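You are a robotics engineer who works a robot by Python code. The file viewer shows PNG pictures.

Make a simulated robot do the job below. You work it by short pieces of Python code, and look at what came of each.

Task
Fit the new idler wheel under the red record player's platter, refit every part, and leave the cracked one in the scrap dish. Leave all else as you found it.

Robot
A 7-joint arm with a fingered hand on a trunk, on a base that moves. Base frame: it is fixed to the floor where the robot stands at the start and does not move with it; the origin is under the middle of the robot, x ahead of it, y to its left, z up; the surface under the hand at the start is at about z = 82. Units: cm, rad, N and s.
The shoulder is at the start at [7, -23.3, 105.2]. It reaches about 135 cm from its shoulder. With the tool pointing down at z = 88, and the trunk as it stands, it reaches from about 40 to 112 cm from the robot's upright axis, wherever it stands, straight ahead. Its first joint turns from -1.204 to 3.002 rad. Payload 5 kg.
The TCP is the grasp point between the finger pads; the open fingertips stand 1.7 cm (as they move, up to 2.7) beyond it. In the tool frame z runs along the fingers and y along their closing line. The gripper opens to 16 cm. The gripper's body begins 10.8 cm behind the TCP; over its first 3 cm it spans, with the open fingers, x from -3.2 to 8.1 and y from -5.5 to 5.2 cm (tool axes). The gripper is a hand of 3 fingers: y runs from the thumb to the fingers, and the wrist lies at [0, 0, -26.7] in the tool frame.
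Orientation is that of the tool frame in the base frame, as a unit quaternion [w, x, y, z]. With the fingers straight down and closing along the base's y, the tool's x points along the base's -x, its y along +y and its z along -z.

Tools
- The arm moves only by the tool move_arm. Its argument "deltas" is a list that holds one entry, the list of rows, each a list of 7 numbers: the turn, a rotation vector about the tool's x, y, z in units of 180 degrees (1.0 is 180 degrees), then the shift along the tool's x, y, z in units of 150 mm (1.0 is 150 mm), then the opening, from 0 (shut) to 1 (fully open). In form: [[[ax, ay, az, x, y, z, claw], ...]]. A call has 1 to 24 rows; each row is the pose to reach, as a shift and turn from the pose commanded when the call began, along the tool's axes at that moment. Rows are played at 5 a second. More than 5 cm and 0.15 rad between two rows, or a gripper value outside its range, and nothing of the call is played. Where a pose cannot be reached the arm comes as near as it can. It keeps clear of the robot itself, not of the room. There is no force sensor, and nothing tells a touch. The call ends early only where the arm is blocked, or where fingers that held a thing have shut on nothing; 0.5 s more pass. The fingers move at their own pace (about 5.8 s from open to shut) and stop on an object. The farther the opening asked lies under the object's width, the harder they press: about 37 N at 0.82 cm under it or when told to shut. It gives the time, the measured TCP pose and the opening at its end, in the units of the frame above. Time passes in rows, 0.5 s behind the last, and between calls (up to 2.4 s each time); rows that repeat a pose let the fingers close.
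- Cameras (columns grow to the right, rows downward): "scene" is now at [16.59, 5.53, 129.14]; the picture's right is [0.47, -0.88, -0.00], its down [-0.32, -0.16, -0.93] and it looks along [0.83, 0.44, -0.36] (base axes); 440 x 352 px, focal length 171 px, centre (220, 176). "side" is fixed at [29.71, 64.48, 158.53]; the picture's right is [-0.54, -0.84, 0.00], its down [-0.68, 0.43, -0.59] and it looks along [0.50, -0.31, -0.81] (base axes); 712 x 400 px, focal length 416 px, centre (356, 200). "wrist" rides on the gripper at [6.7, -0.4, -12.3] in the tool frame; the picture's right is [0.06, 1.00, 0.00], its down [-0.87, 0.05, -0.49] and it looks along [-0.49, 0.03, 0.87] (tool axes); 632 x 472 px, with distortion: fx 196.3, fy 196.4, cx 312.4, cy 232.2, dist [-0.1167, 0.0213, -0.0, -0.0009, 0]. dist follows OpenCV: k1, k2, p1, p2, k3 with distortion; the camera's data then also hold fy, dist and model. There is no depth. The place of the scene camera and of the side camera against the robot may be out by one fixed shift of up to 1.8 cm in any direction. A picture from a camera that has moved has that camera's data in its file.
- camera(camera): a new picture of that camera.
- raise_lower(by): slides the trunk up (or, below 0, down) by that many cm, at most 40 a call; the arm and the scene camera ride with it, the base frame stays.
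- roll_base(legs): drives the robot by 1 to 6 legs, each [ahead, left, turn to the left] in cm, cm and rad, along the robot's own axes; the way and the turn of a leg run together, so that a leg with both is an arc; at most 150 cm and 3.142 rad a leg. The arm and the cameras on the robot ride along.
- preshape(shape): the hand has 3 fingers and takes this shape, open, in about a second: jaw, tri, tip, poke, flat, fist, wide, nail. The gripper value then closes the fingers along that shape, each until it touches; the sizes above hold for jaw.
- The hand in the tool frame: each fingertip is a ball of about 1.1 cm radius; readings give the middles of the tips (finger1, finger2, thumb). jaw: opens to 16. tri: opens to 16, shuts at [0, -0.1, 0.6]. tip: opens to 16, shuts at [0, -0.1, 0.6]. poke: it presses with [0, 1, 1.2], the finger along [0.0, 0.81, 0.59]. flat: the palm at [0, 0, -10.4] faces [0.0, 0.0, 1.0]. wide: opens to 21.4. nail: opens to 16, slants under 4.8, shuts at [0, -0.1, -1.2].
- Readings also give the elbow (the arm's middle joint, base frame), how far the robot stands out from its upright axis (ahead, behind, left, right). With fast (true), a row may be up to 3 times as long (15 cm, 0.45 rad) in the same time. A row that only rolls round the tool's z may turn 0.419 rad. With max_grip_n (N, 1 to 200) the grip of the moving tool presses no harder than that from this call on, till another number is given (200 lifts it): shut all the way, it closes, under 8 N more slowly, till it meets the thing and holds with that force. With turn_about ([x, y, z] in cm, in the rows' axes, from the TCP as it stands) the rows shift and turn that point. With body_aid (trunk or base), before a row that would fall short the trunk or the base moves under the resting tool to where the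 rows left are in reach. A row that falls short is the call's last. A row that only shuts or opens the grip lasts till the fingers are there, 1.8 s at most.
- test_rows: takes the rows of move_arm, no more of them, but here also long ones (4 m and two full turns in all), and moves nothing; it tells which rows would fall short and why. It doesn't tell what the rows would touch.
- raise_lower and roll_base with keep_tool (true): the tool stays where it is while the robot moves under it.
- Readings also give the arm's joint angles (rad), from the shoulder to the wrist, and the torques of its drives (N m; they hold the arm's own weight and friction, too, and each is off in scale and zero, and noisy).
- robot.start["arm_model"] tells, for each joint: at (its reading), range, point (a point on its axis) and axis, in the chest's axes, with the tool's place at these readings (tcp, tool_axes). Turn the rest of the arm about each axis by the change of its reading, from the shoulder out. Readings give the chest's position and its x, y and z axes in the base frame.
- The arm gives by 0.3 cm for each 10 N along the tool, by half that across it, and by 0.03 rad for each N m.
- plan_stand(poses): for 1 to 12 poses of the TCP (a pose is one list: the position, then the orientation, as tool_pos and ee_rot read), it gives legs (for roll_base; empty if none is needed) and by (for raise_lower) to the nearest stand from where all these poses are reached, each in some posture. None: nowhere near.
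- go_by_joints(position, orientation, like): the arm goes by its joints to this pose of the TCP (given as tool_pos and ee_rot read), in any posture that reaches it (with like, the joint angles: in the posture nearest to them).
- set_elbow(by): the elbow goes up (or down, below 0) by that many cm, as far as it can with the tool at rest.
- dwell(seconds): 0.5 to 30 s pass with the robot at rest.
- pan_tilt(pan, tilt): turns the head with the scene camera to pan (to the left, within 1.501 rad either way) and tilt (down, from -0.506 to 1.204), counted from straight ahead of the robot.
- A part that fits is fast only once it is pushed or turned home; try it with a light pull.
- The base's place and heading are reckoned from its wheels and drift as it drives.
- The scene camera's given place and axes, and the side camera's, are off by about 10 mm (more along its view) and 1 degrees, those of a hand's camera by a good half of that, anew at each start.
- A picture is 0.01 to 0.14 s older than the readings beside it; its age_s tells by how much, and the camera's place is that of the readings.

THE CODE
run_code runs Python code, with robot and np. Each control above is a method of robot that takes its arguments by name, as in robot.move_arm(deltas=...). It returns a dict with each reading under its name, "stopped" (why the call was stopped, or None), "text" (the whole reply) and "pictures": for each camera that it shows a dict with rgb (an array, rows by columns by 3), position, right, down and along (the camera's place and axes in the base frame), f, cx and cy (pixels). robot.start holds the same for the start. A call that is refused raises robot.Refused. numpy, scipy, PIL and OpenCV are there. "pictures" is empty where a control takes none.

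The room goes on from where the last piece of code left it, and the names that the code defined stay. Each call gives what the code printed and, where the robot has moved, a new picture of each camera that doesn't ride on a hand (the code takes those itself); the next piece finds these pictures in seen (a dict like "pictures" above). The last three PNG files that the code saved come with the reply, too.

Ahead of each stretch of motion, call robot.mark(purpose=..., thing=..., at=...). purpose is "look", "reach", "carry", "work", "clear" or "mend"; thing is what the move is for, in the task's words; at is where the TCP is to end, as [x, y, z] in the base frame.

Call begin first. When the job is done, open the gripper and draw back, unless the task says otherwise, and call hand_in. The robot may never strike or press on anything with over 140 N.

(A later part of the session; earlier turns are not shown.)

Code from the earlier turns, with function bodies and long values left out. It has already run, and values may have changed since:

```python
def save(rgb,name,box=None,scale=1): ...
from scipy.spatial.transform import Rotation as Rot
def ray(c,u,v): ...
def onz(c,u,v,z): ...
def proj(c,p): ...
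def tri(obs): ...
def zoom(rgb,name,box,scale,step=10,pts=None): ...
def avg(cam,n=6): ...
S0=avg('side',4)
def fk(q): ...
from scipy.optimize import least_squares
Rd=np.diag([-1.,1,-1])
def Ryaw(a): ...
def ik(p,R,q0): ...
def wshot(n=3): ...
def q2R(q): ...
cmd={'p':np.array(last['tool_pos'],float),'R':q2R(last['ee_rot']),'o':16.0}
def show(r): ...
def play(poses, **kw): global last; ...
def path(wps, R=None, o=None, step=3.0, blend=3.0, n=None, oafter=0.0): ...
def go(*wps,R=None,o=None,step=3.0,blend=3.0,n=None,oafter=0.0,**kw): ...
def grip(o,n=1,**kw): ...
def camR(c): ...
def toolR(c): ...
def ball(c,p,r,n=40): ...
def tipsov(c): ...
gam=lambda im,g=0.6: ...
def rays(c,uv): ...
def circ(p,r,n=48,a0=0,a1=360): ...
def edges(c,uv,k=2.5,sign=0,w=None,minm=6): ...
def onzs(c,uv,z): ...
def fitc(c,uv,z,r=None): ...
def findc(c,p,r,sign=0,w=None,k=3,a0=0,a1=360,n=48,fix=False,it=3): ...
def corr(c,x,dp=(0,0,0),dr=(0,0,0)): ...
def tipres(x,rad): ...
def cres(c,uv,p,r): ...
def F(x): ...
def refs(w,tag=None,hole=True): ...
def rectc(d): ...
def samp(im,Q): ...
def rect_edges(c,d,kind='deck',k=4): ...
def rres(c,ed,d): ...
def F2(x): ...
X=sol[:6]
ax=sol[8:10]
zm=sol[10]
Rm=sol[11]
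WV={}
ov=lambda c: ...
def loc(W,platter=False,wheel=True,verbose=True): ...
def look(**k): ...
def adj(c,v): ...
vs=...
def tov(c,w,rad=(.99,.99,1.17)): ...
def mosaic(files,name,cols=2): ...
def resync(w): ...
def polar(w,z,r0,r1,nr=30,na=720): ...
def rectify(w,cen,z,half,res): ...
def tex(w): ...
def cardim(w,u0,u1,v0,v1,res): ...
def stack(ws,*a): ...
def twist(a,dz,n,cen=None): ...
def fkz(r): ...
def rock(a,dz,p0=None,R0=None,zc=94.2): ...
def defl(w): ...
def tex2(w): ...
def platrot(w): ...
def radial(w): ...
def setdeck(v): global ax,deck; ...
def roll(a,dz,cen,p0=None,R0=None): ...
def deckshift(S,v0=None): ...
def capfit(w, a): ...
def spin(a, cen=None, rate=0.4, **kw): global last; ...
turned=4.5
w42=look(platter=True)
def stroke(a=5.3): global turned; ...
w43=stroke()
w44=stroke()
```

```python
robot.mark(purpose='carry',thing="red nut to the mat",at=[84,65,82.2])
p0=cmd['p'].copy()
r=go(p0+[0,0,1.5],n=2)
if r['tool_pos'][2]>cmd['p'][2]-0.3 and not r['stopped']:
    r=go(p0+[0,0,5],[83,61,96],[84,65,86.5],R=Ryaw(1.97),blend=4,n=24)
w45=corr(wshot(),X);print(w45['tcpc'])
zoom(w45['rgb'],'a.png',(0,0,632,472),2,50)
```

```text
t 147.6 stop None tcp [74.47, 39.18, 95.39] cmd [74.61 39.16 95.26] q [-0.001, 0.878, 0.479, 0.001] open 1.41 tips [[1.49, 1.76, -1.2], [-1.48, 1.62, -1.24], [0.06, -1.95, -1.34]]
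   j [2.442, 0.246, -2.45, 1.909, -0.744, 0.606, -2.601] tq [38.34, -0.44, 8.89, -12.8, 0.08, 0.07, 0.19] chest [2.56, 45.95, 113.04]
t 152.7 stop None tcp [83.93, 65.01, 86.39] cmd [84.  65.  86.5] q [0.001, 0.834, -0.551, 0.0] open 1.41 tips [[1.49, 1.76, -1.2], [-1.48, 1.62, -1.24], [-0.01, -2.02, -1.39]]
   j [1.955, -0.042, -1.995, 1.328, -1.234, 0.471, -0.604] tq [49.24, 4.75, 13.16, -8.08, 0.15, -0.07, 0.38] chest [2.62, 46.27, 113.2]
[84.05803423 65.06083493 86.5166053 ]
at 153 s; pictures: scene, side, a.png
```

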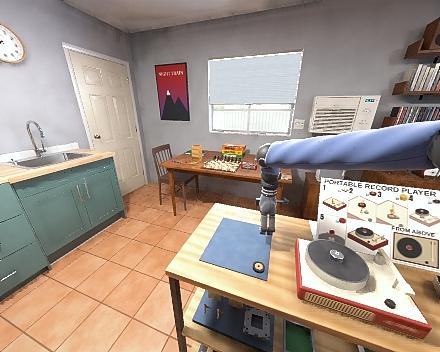

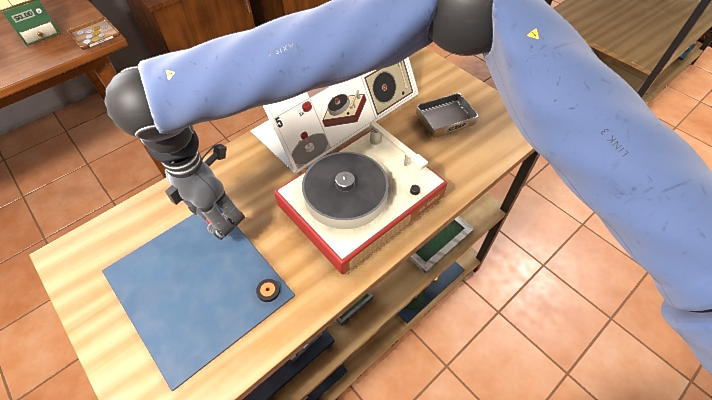

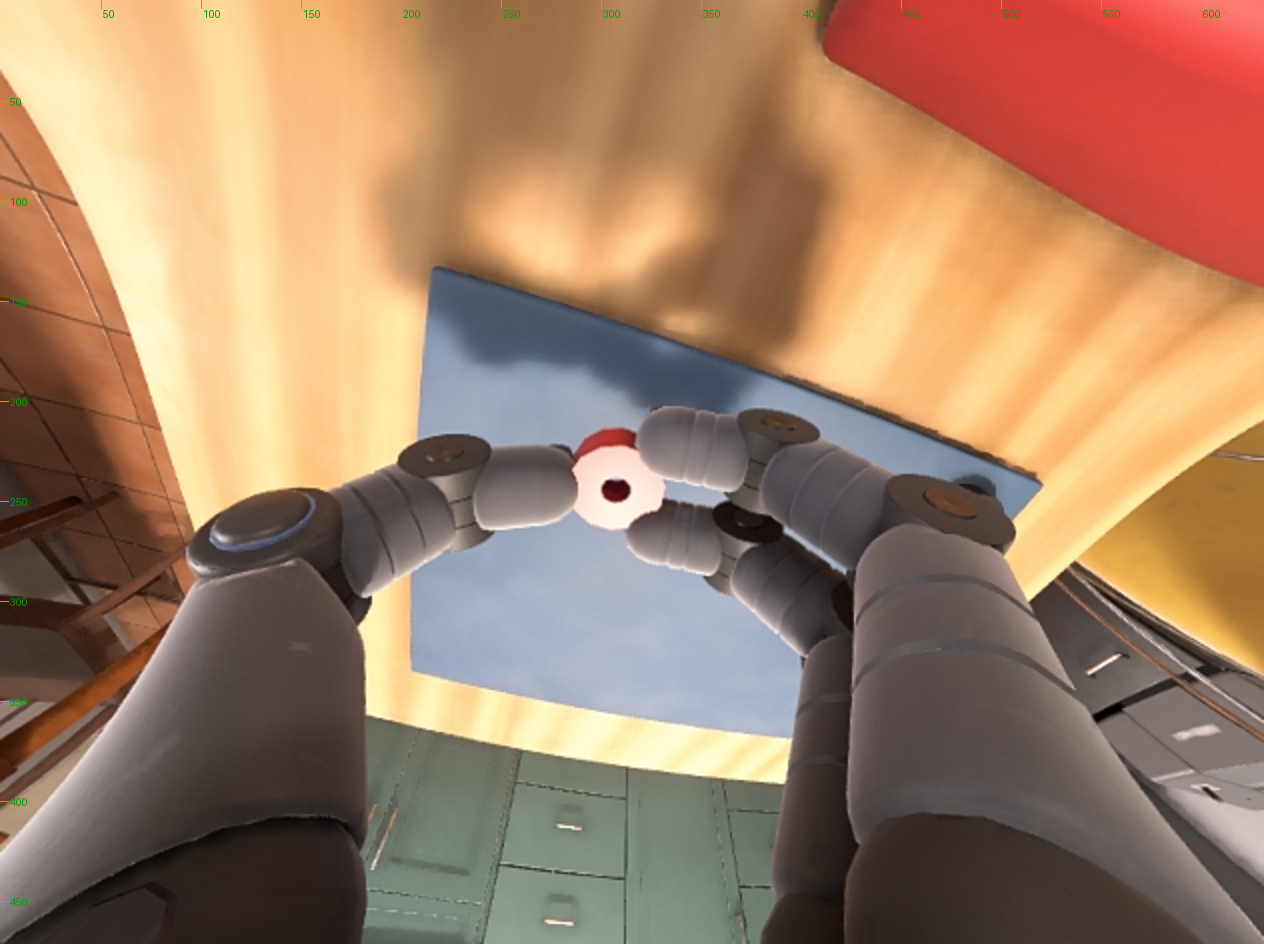

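```python
m1=tri([(w45,216.5,134),(WV['1'],380.9,221)]);m2=tri([(w45,520,242),(WV['1'],388.6,39),(WV['2'],457.3,103.3)]);m3=tri([(w45,205.5,335),(WV['1'],495.5,213.5),(adj(S0,vs),103,270)])
print(m1,m2,m3)
zmat=np.mean([m1[0][2],m2[0][2]]);print(zmat)
assert 81.9<zmat<82.8
r=go([84,65,zmat-0.33],n=5)
w46=corr(wshot(),X);print(w46['tcpc'])
zoom(gam(w46['rgb']),'b.png',(235,180,385,290),9)
```

```text
(array([92.83039752, 63.0944216 , 81.3630304 ]), [np.float64(0.06558672711123024), np.float64(0.06558672711124751)]) (array([62.91529702, 58.07447849, 82.25855719]), [np.float64(0.16224074258538468), np.float64(0.10255497882496029), np.float64(0.07853151112738746)]) (array([88.3031731 , 87.78630049, 82.70515925]), [np.float64(0.12303856060506309), np.float64(0.0860474517543225), np.float64(0.19510480940071204)])
81.81079379081542
Traceback (most recent call last):
  File "code63", line 5, in <module>
    assert 81.9<zmat<82.8
           ^^^^^^^^^^^^^^
AssertionError
at 153 s; pictures: none, as the robot has not moved
```

```python
r=go([84,65,82.0],n=5)
w46=corr(wshot(),X);print(w46['tcpc'])
print(tri([(w45,216.5,134),(WV['1'],380.9,221),(adj(S0,vs),216,201)]))
zoom(gam(w46['rgb']),'b.png',(235,180,385,290),9)
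zoom(w46['rgb'],'a.png',(0,0,632,472),2,50)
```

```text
t 154.2 stop None tcp [83.82, 64.95, 82.39] cmd [84. 65. 82.] q [0.001, 0.834, -0.551, 0.0] open 1.5 tips [[1.52, 1.72, -1.28], [-1.42, 1.62, -1.34], [-0.01, -2.02, -1.39]]
   j [1.915, -0.047, -2.021, 1.333, -1.196, 0.435, -0.588] tq [42.76, 2.14, 10.09, -6.05, 0.18, -0.03, 0.22] chest [2.58, 46.17, 113.17]
[84.03540566 65.01480929 82.40707751]
(array([92.23962374, 62.60986755, 82.54647654]), [np.float64(0.2396766972470097), np.float64(0.020533512676436758), np.float64(0.23112587311400865)])
at 154 s; pictures: scene, side, b.png, a.png
```

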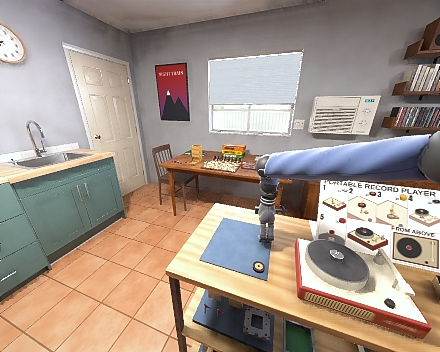

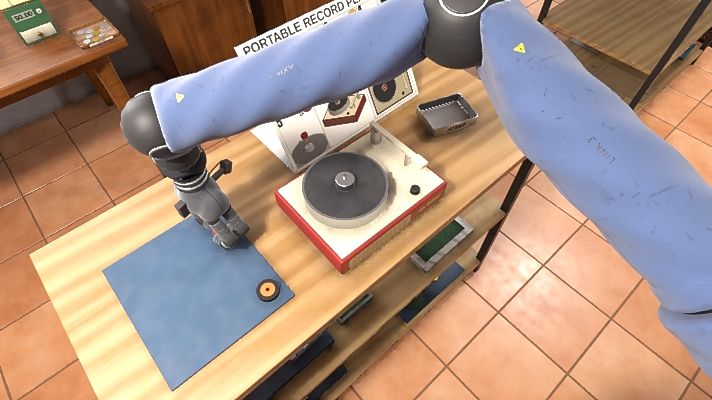

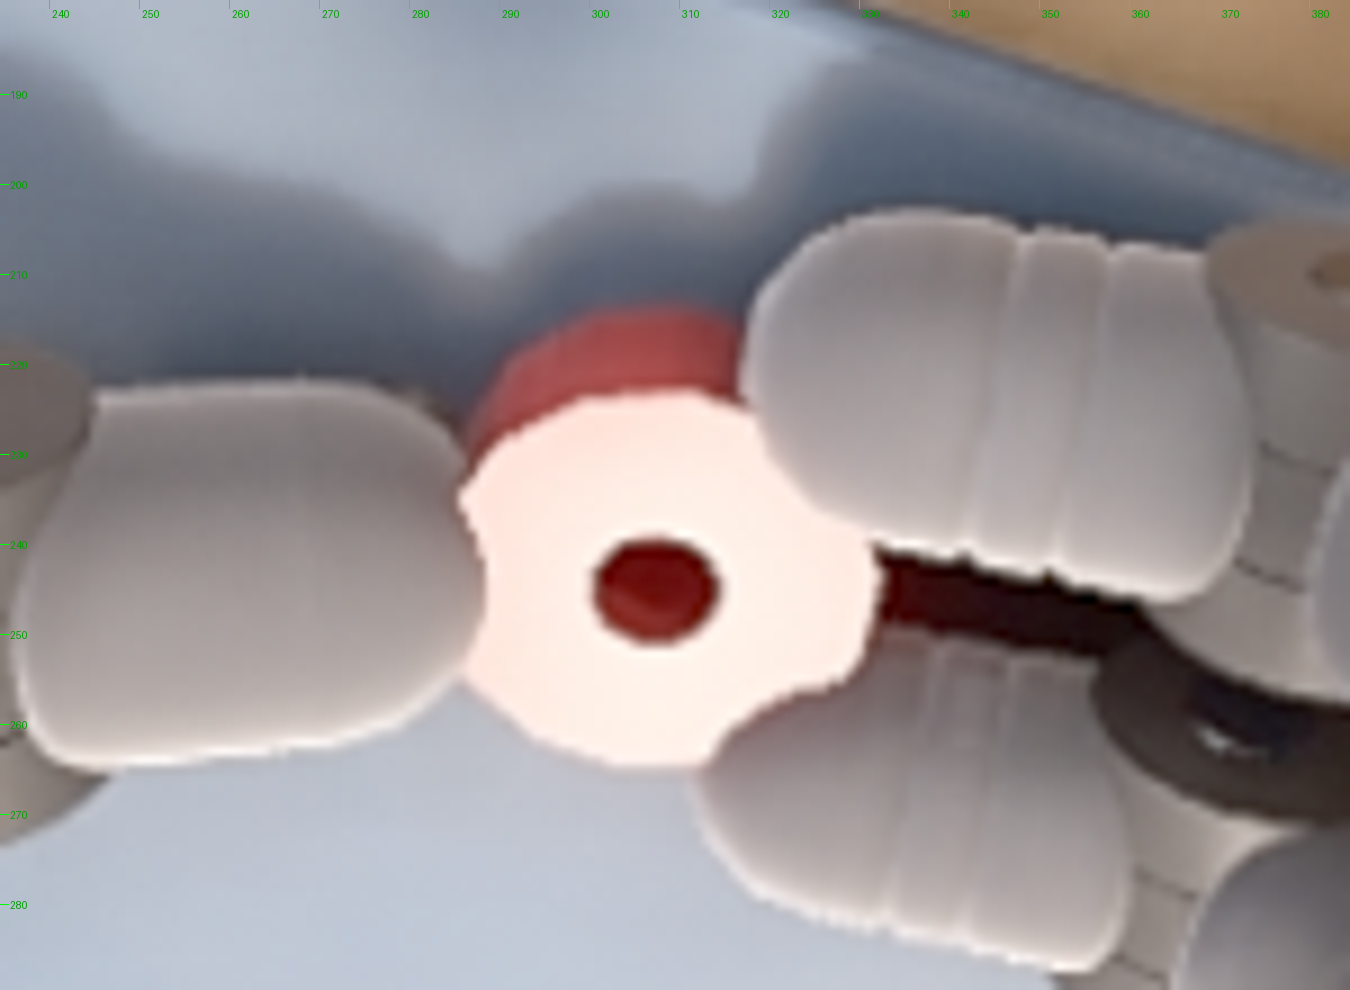

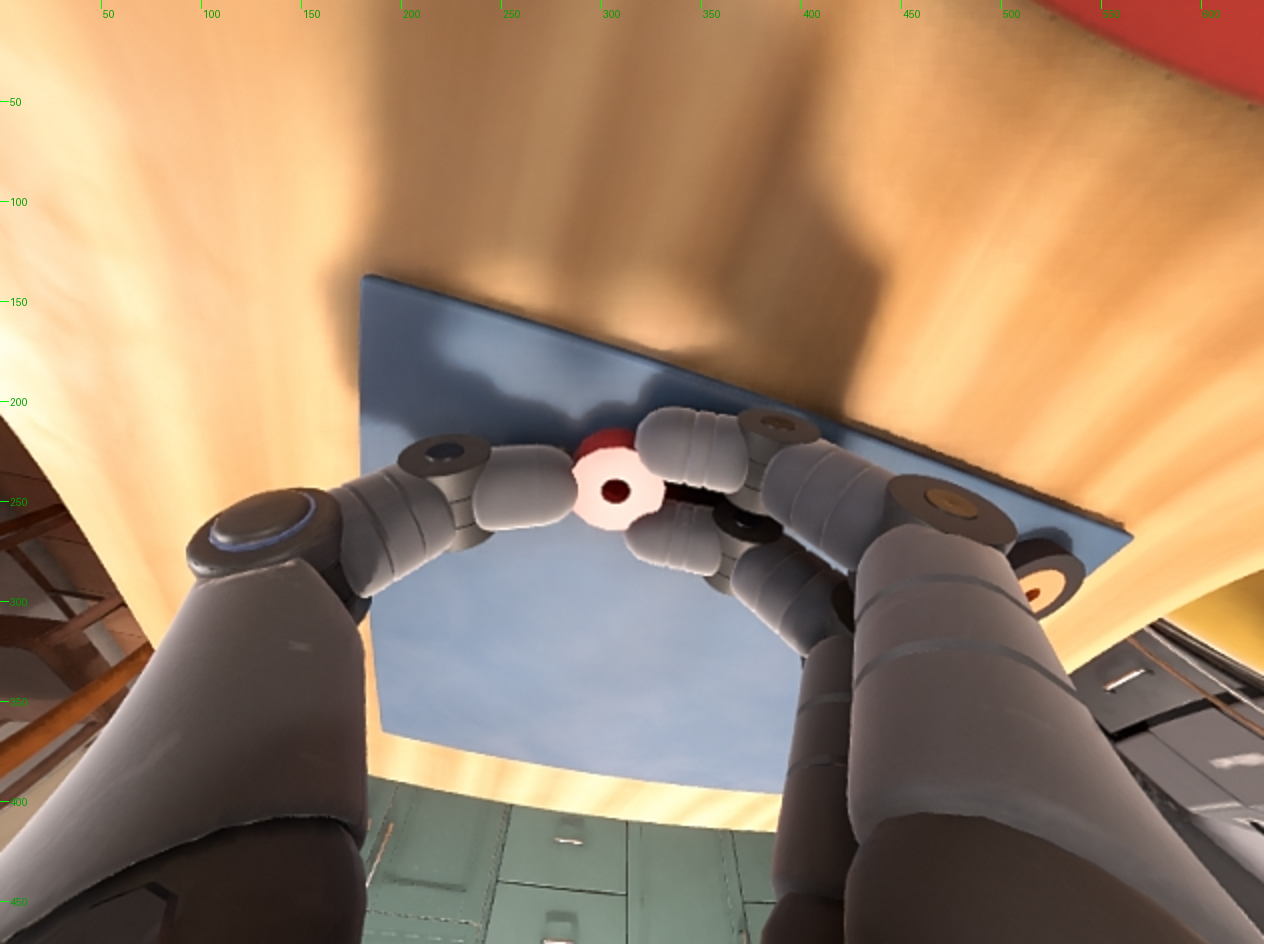

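```python
robot.mark(purpose='clear',thing="red nut",at=[84,65,86])
r=play([(np.array([84,65,82.42]),cmd['R'],0),(np.array([84,65,82.42]),cmd['R'],3.4)])
w47=corr(wshot(),X);nutR=cmd['R'].copy();nutP=cmd['p'].copy()
zoom(gam(w47['rgb']),'a.png',(235,180,385,290),6)
robot.mark(purpose='reach',thing="platter, by its hub",at=[ax[0],ax[1]-.18,91.7])
r=go([84,65,97],[ax[0]+2,ax[1]+3,98.5],[ax[0]+.05,ax[1]-.18,95.5],R=Rd,o=4.5,blend=5,n=24)
w48=look(platter=True);defl(w48)
p=np.array([ax[0],ax[1]-.18,91.68])-(w48['tcpc']-cmd['p'])
zoom(gam(w48['rgb']),'b.png',(235,160,385,290),8,pts=ov(w48))
```

```text
t 155.8 stop None tcp [84.02, 64.92, 82.52] cmd [84.   65.   82.42] q [0.001, 0.834, -0.551, 0.0] open 3.5 tips [[1.49, 2.81, -1.28], [-1.41, 2.75, -1.19], [-0.03, -3.07, -1.37]]
   j [1.916, -0.045, -2.019, 1.333, -1.196, 0.436, -0.588] tq [48.6, 3.58, 11.53, -7.98, 0.25, 0.06, 0.37] chest [2.56, 46.17, 113.11]
t 160.9 stop None tcp [74.78, 38.85, 95.64] cmd [74.85 38.96 95.5 ] q [0.001, 0.002, 1.0, 0.0] open 4.33 tips [[1.52, 3.29, -1.21], [-1.46, 3.27, -1.18], [0.08, -3.5, -1.4]]
   j [2.187, 0.429, -2.042, 1.866, -1.223, 0.469, 1.391] tq [41.31, -2.53, 14.51, -7.82, 0.15, 0.1, 0.28] chest [2.56, 45.99, 113.11]
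loc [74.78 38.94 95.59] rot [ 0.0029 -0.0015 -0.0016] v [-0.162  0.09   0.06   0.002  0.     0.002] [40, 19, 13, 18] 2 res 0.011
   loc-cmd [-0.07 -0.02  0.09]
  defl tool: rot [-0.0029 -0.0015  0.0016] pos [ 0.07 -0.02 -0.09]
at 161 s; pictures: scene, side, a.png, b.png
```

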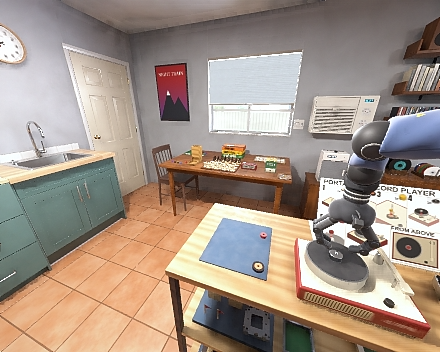

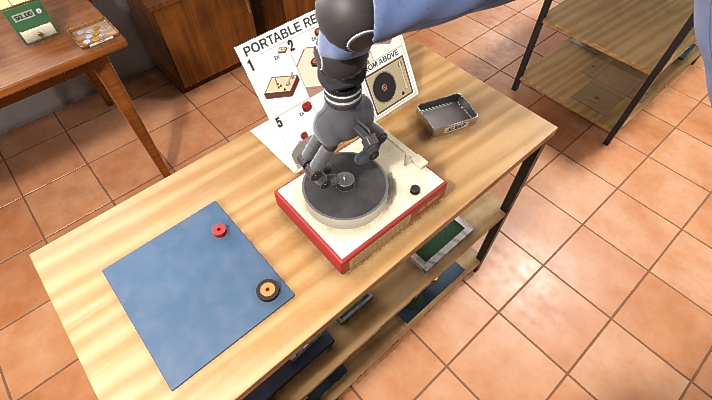

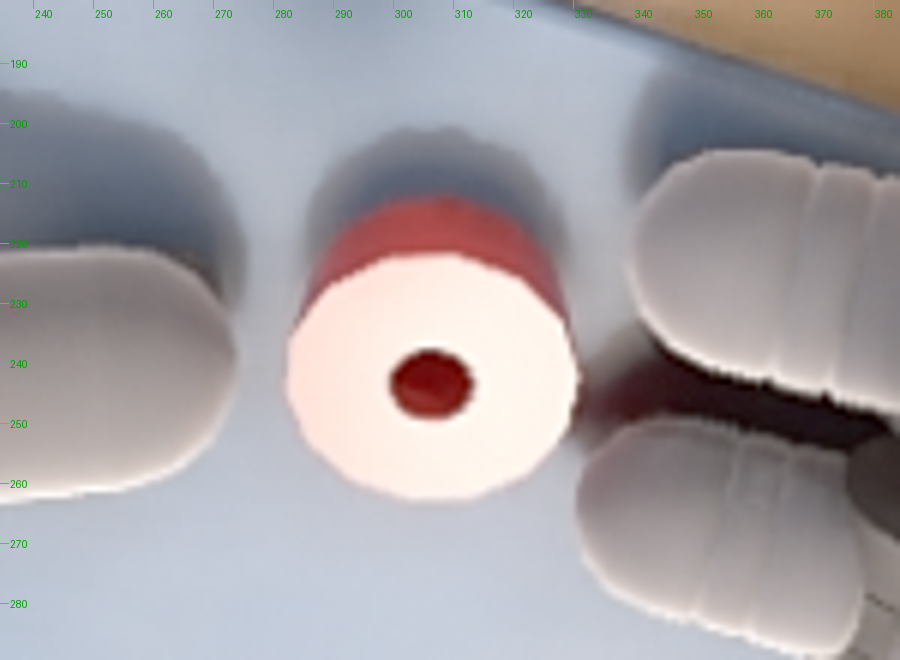

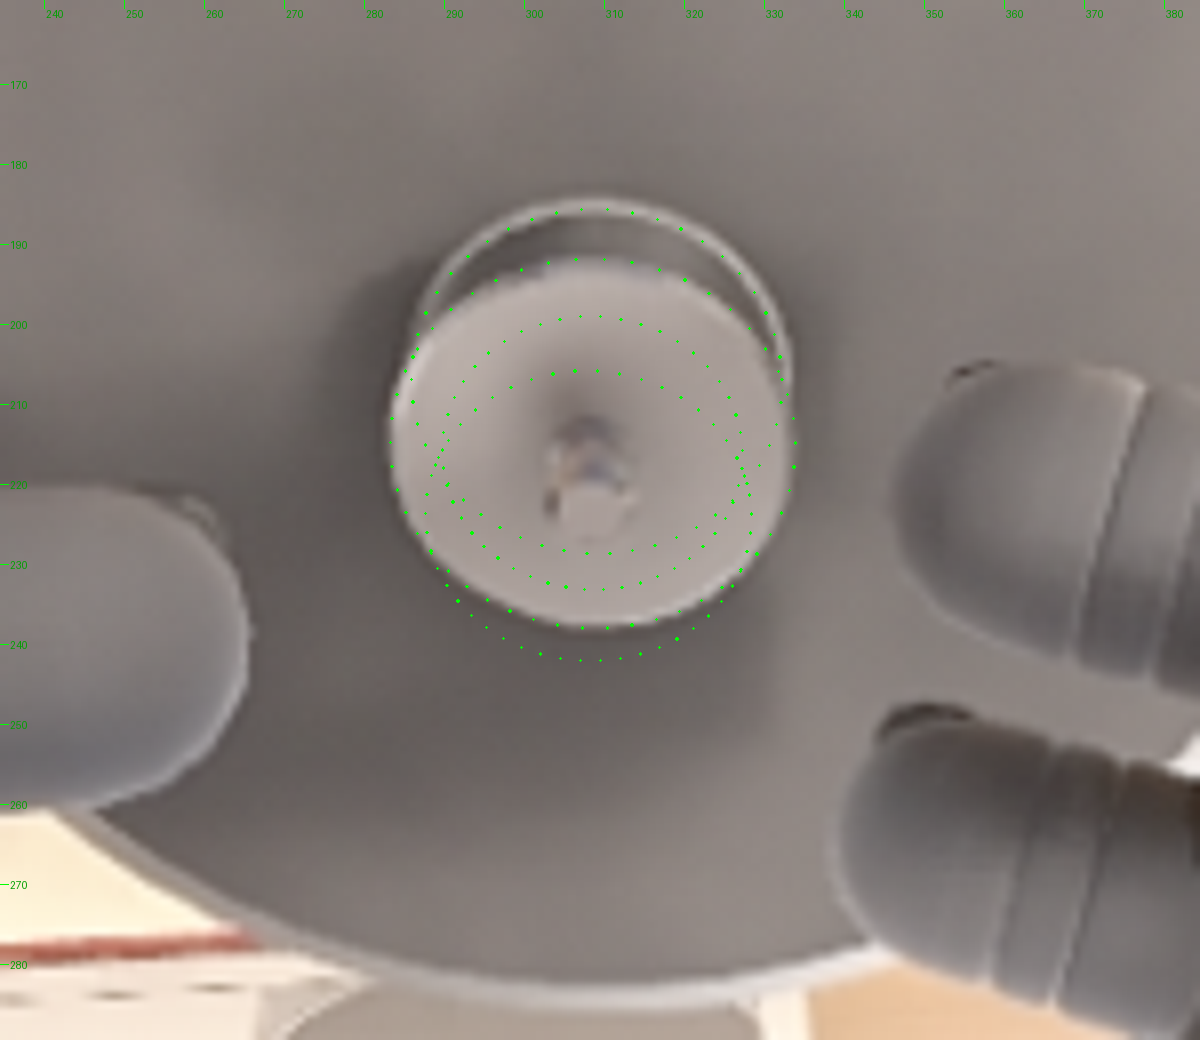

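```python
r=go(p+[0,0,-.05],n=5)
w49=look(platter=True);defl(w49);radial(w49)
r=grip(0,6,max_grip_n=25)
w50=look(platter=True);defl(w50);radial(w50)
zoom(gam(w49['rgb']),'a.png',(235,180,385,300),8)
zoom(gam(w50['rgb']),'b.png',(235,180,385,300),8,pts=ov(w50))
```

```text
t 162.4 stop None tcp [74.86, 38.98, 91.53] cmd [74.87 38.97 91.54] q [0.001, 0.002, 1.0, 0.0] open 4.33 tips [[1.52, 3.29, -1.21], [-1.46, 3.27, -1.18], [0.08, -3.5, -1.4]]
   j [2.143, 0.426, -2.065, 1.878, -1.187, 0.415, 1.407] tq [41.28, -1.73, 14.61, -7.73, 0.26, 0.12, 0.2] chest [2.56, 46.0, 113.16]
loc [74.83 38.95 91.64] rot [ 0.003  -0.0018 -0.0011] v [-0.023  0.033 -0.019 -0.001  0.     0.002] [40, 16, 10, 24] 2 res 0.01
   loc-cmd [-0.04 -0.02  0.1 ]
  defl tool: rot [-0.003  -0.0018  0.0011] pos [ 0.04 -0.02 -0.1 ]
radial [3.44 3.42 3.69] z [92.85 92.83 93.02]
t 164.6 stop None tcp [74.84, 39.03, 91.51] cmd [74.87 38.97 91.54] q [0.001, 0.002, 1.0, 0.002] open 2.73 tips [[1.49, 2.35, -1.16], [-1.53, 2.37, -1.24], [0.0, -2.55, -1.38]]
   j [2.142, 0.429, -2.063, 1.88, -1.185, 0.414, 1.408] tq [42.15, -1.66, 14.19, -7.53, -0.65, 0.16, 0.21] chest [2.58, 46.01, 113.16]
loc [74.85 39.01 91.58] rot [ 0.0057 -0.0007 -0.0015] v [-0.025 -0.09  -0.058 -0.002  0.    -0.002] [40, 16, 10, 23] 2 res 0.01
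   loc-cmd [-0.01  0.04  0.04]
  defl tool: rot [-0.0057 -0.0007  0.0015] pos [ 0.01  0.04 -0.04]
radial [2.64 2.74 2.68] z [92.75 92.83 92.95]
at 165 s; pictures: scene, side, a.png, b.png
```

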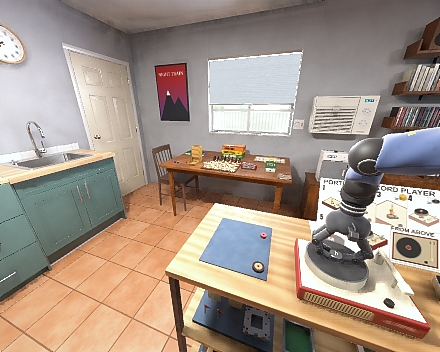

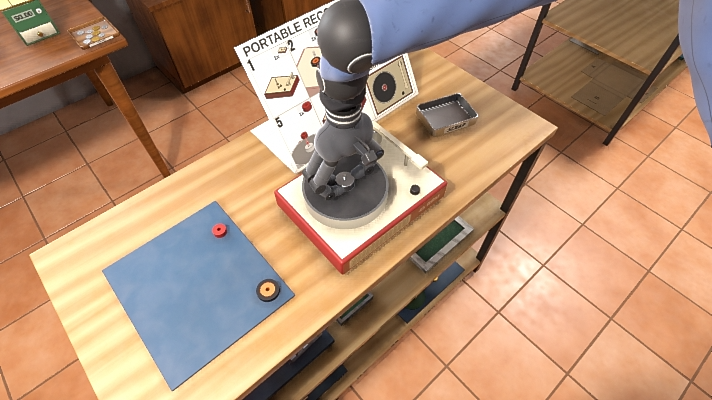

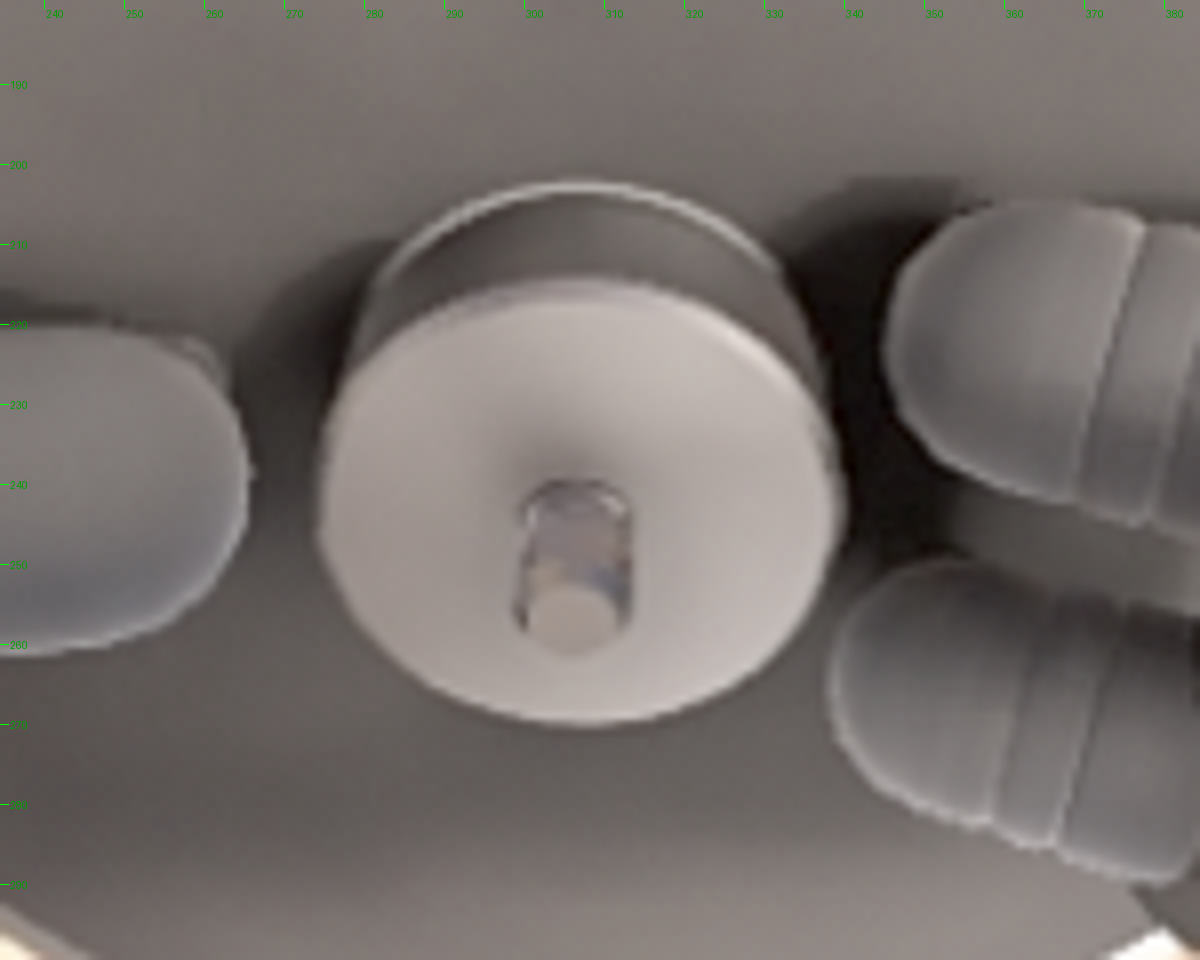

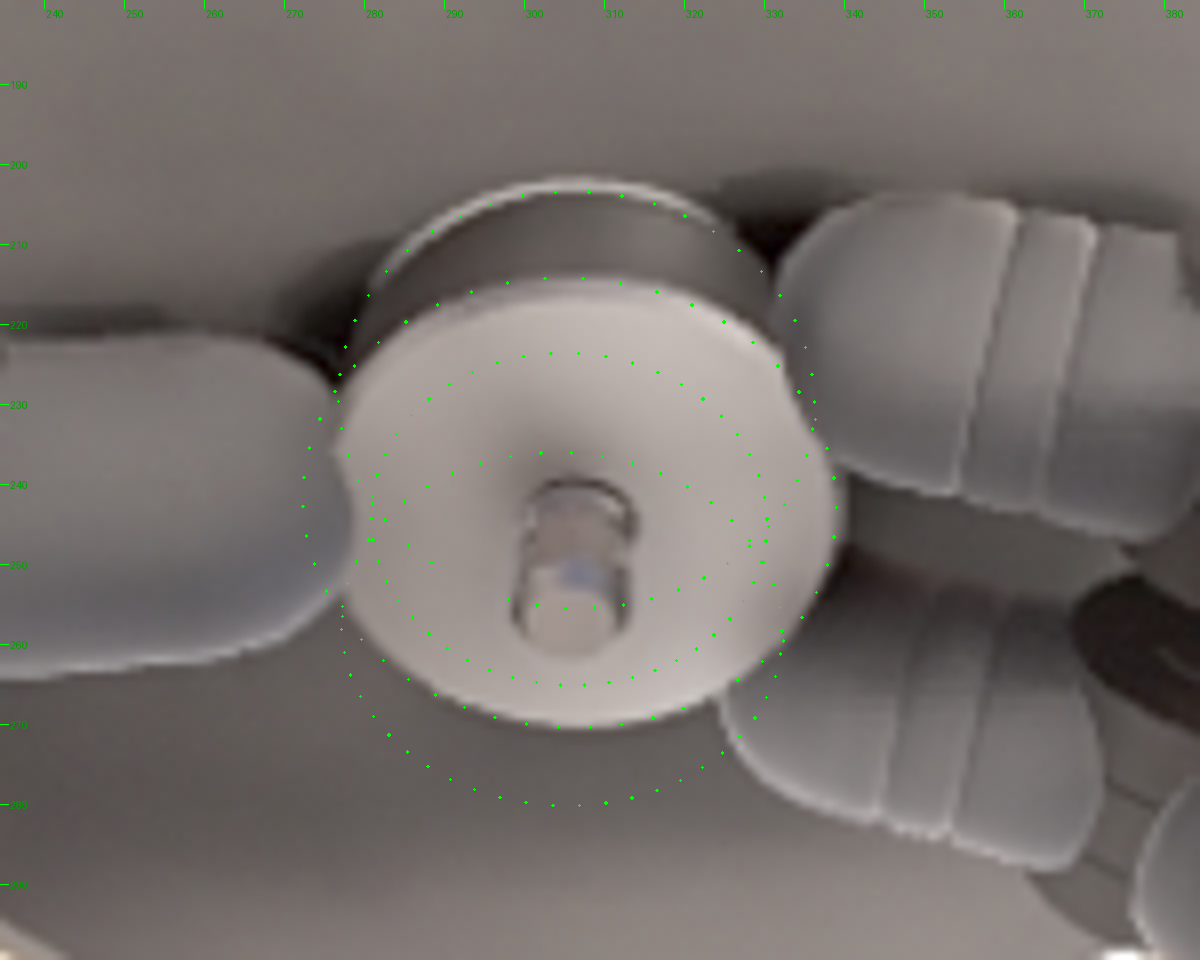

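```python
plat_grasp=cmd['p'].copy()
robot.mark(purpose='carry',thing="platter, off the spindle and to the mat",at=[79.5,76.8,85.6])
def inhand(w,p,r_,sg,n=90,tilt=True,k=4,wt=None,a0=0,a1=360,verbose=True):
    # fit a circle of known radius with free centre and tilt; p is the guess in the base frame
    x=np.r_[p,0,0].astype(float)
    def pts(x):
        Rr=Rot.from_rotvec([x[3],x[4],0]).as_matrix();return x[:3]+circ([0,0,0],r_,n,a0,a1)@Rr.T
    for it in range(3):
        e=edges(w,proj(w,pts(x)),k if it==0 else 1.5,sg,wt);d=rays(w,e)@camR(w).T
        def f(x):
            nn=Rot.from_rotvec([x[3],x[4],0]).as_matrix()[:,2];Pp=w['position']+d*(((x[:3]-w['position'])@nn)/(d@nn))[:,None]
            return np.r_[np.linalg.norm(Pp-x[:3],axis=1)-r_,x[3:]*(0.01 if tilt else 100)]
        s=least_squares(f,x,loss='cauchy',f_scale=.025);x=s.x
    t=w['Rt'].T@(x[:3]-w['tcpc'])
    if verbose: print('circle at',x[:3].round(3),'tilt',x[3:].round(4),'in tool',t.round(3),len(e),np.median(np.abs(s.fun)).round(3))
    return x,t,e
inhand(w50,[*ax,zm],Rm,1)
r=go(plat_grasp+[0,0,0.7],n=2)
if r['tool_pos'][2]>cmd['p'][2]-0.35 and not r['stopped']:
    r=go(plat_grasp+[0,0,7.6],n=9)
w51=look();defl(w51);inhand(w51,w51['tcpc']+[0,.15,.08],Rm,1)
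S_=avg('side',3);print(deckshift(S_));zoom(S_['rgb'],'a.png',(270,105,460,280),6)
zoom(gam(w51['rgb']),'b.png',(235,180,385,300),8)
```

```text
circle at [74.797 39.191 91.676] tilt [-0.0156 -0.0028] in tool [ 0.056  0.18  -0.095] 73 0.005
t 165.3 stop None tcp [74.78, 38.97, 91.91] cmd [74.87 38.97 92.24] q [0.0, 0.002, 1.0, 0.002] open 2.7 tips [[1.55, 2.43, -1.14], [-1.5, 2.37, -1.12], [0.0, -2.55, -1.38]]
   j [2.147, 0.429, -2.059, 1.88, -1.19, 0.421, 1.407] tq [46.34, -0.26, 15.19, -8.56, -0.99, 0.71, 0.3] chest [2.74, 46.06, 113.25]
t 167.6 stop None tcp [74.9, 38.94, 99.17] cmd [74.87 38.97 99.14] q [0.001, 0.002, 1.0, 0.001] open 2.7 tips [[1.55, 2.43, -1.14], [-1.5, 2.37, -1.12], [0.0, -2.55, -1.38]]
   j [2.231, 0.426, -2.032, 1.847, -1.25, 0.52, 1.37] tq [43.88, -1.7, 16.42, -10.51, 0.15, 0.11, 0.25] chest [2.61, 45.98, 113.07]
loc [74.91 38.9  99.12] rot [ 0.0023 -0.0008 -0.0015] v [ 0.09  -0.027  0.021  0.002 -0.    -0.001] [36, 7, 0, 5] 1 res 0.009
   loc-cmd [ 0.05 -0.07 -0.01]
  defl tool: rot [-0.0023 -0.0008  0.0015] pos [-0.05 -0.07  0.01]
circle at [74.864 39.056 99.185] tilt [-0.0313 -0.0109] in tool [ 0.051  0.159 -0.061] 71 0.006
[ 0.5102  0.0747 -0.0725]
at 168 s; pictures: scene, side, a.png, b.png
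```

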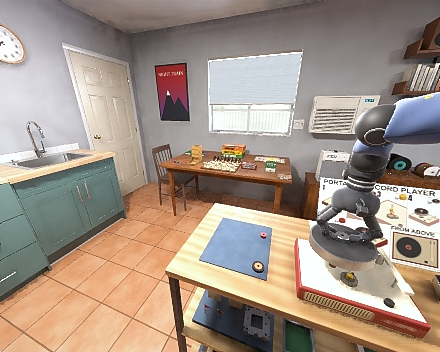

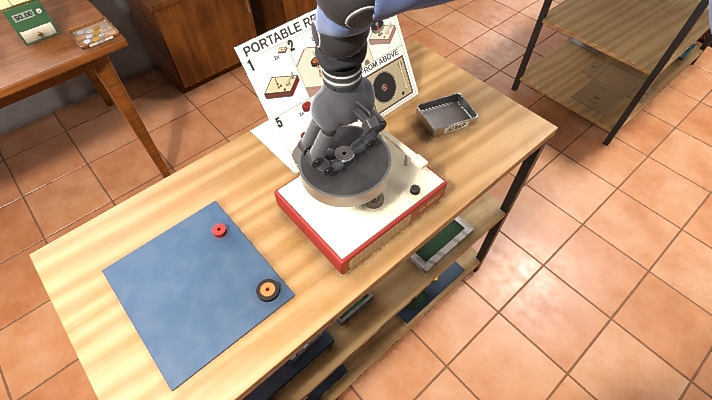

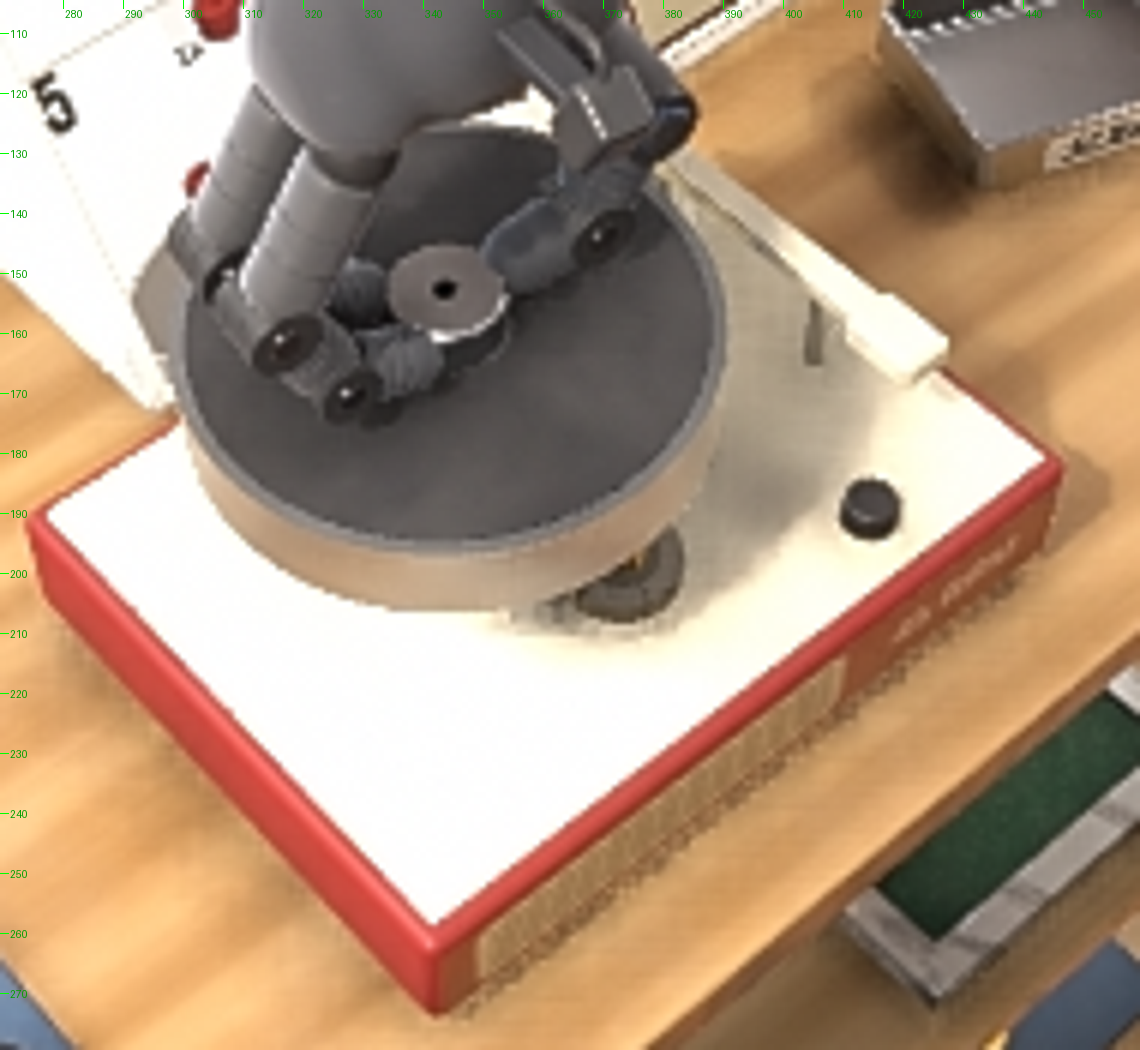

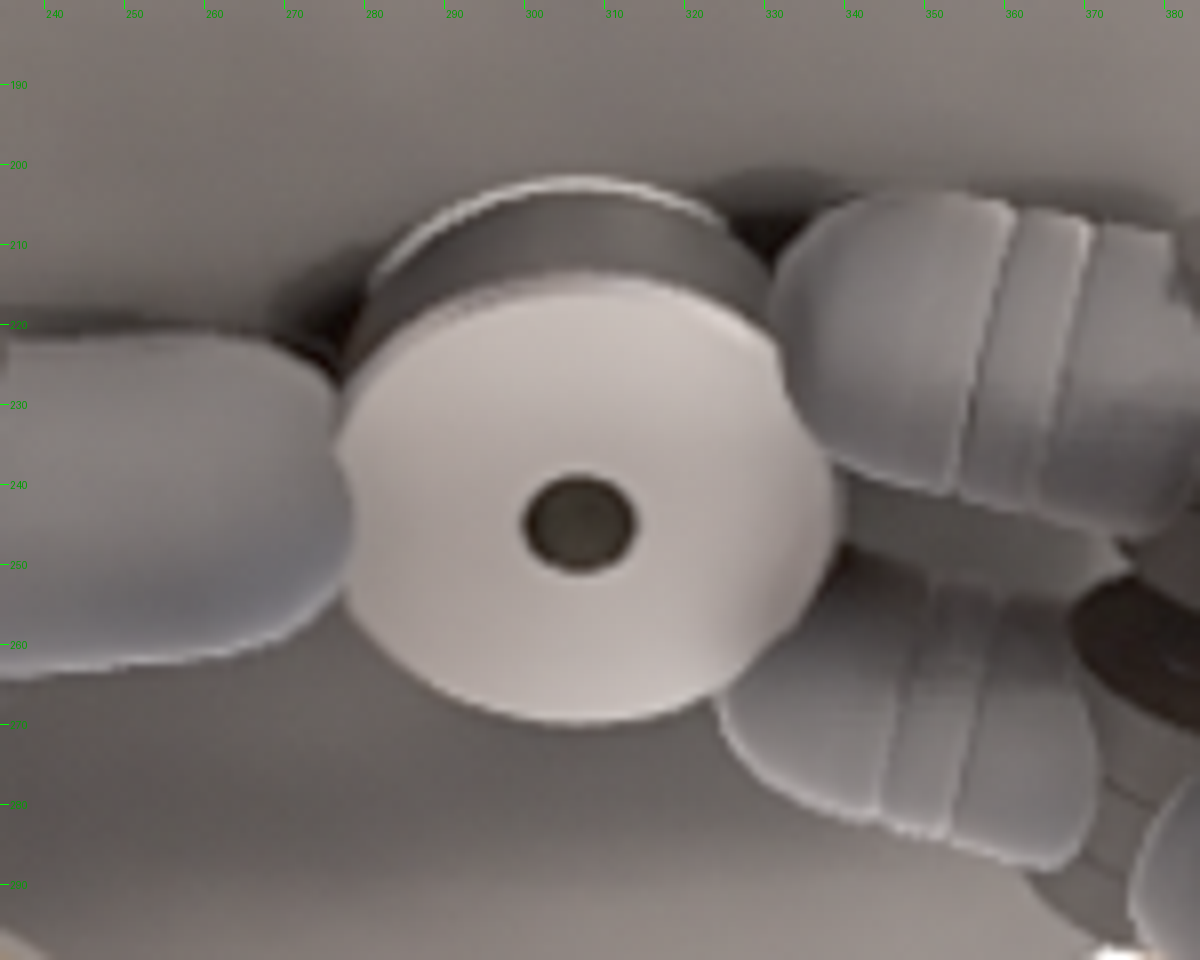

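```python
Rpl=Rot.from_rotvec([0.028,0.008,0]).as_matrix()@Rd
r=go([76,48,100.5],[79.5,76.7,97],[79.5,76.7,86.6],R=Rpl,blend=7,step=3.6)
w52=corr(wshot(),X);print(w52['tcpc']);inhand(w52,w52['tcpc']+[0,.15,.08],Rm,1)
r=go([79.5,76.7,85.6],n=3)
w53=corr(wshot(),X);print(w53['tcpc']);inhand(w53,w53['tcpc']+[0,.15,.08],Rm,1)
S_=avg('side',3);print(deckshift(S_));zoom(S_['rgb'],'a.png',(270,105,460,280),7)
zoom(S_['rgb'],'b.png',(90,180,310,400),5)
```

```text
t 172.6 stop None tcp [79.36, 76.66, 86.47] cmd [79.5 76.7 86.6] q [0.0, 0.002, 1.0, 0.014] open 2.65 tips [[1.55, 2.43, -1.14], [-1.43, 2.27, -1.17], [0.02, -2.54, -1.32]]
   j [1.979, -0.208, -2.002, 1.262, -1.162, 0.534, 1.503] tq [49.8, 9.79, 14.94, -10.92, 0.38, 0.03, 0.18] chest [2.81, 46.23, 113.2]
[79.3596932  76.7142458  86.48166063]
circle at [79.319 76.864 86.514] tilt [ 0.0088 -0.0028] in tool [ 0.041  0.15  -0.028] 74 0.008
t 173.4 stop None tcp [79.44, 76.76, 85.92] cmd [79.5 76.7 85.6] q [0.0, 0.002, 1.0, 0.014] open 2.66 tips [[1.47, 2.28, -1.16], [-1.43, 2.27, -1.17], [0.02, -2.54, -1.32]]
   j [1.97, -0.208, -2.004, 1.262, -1.159, 0.525, 1.503] tq [44.16, 7.66, 12.97, -9.0, 0.47, 0.49, 0.18] chest [2.76, 46.2, 113.22]
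[79.36392477 76.57337135 85.87502855]
circle at [79.311 76.697 85.932] tilt [-0.0015  0.0023] in tool [ 0.053  0.125 -0.053] 74 0.007
[ 0.0692  0.6403 -0.0114]
at 173 s; pictures: scene, side, a.png, b.png
```

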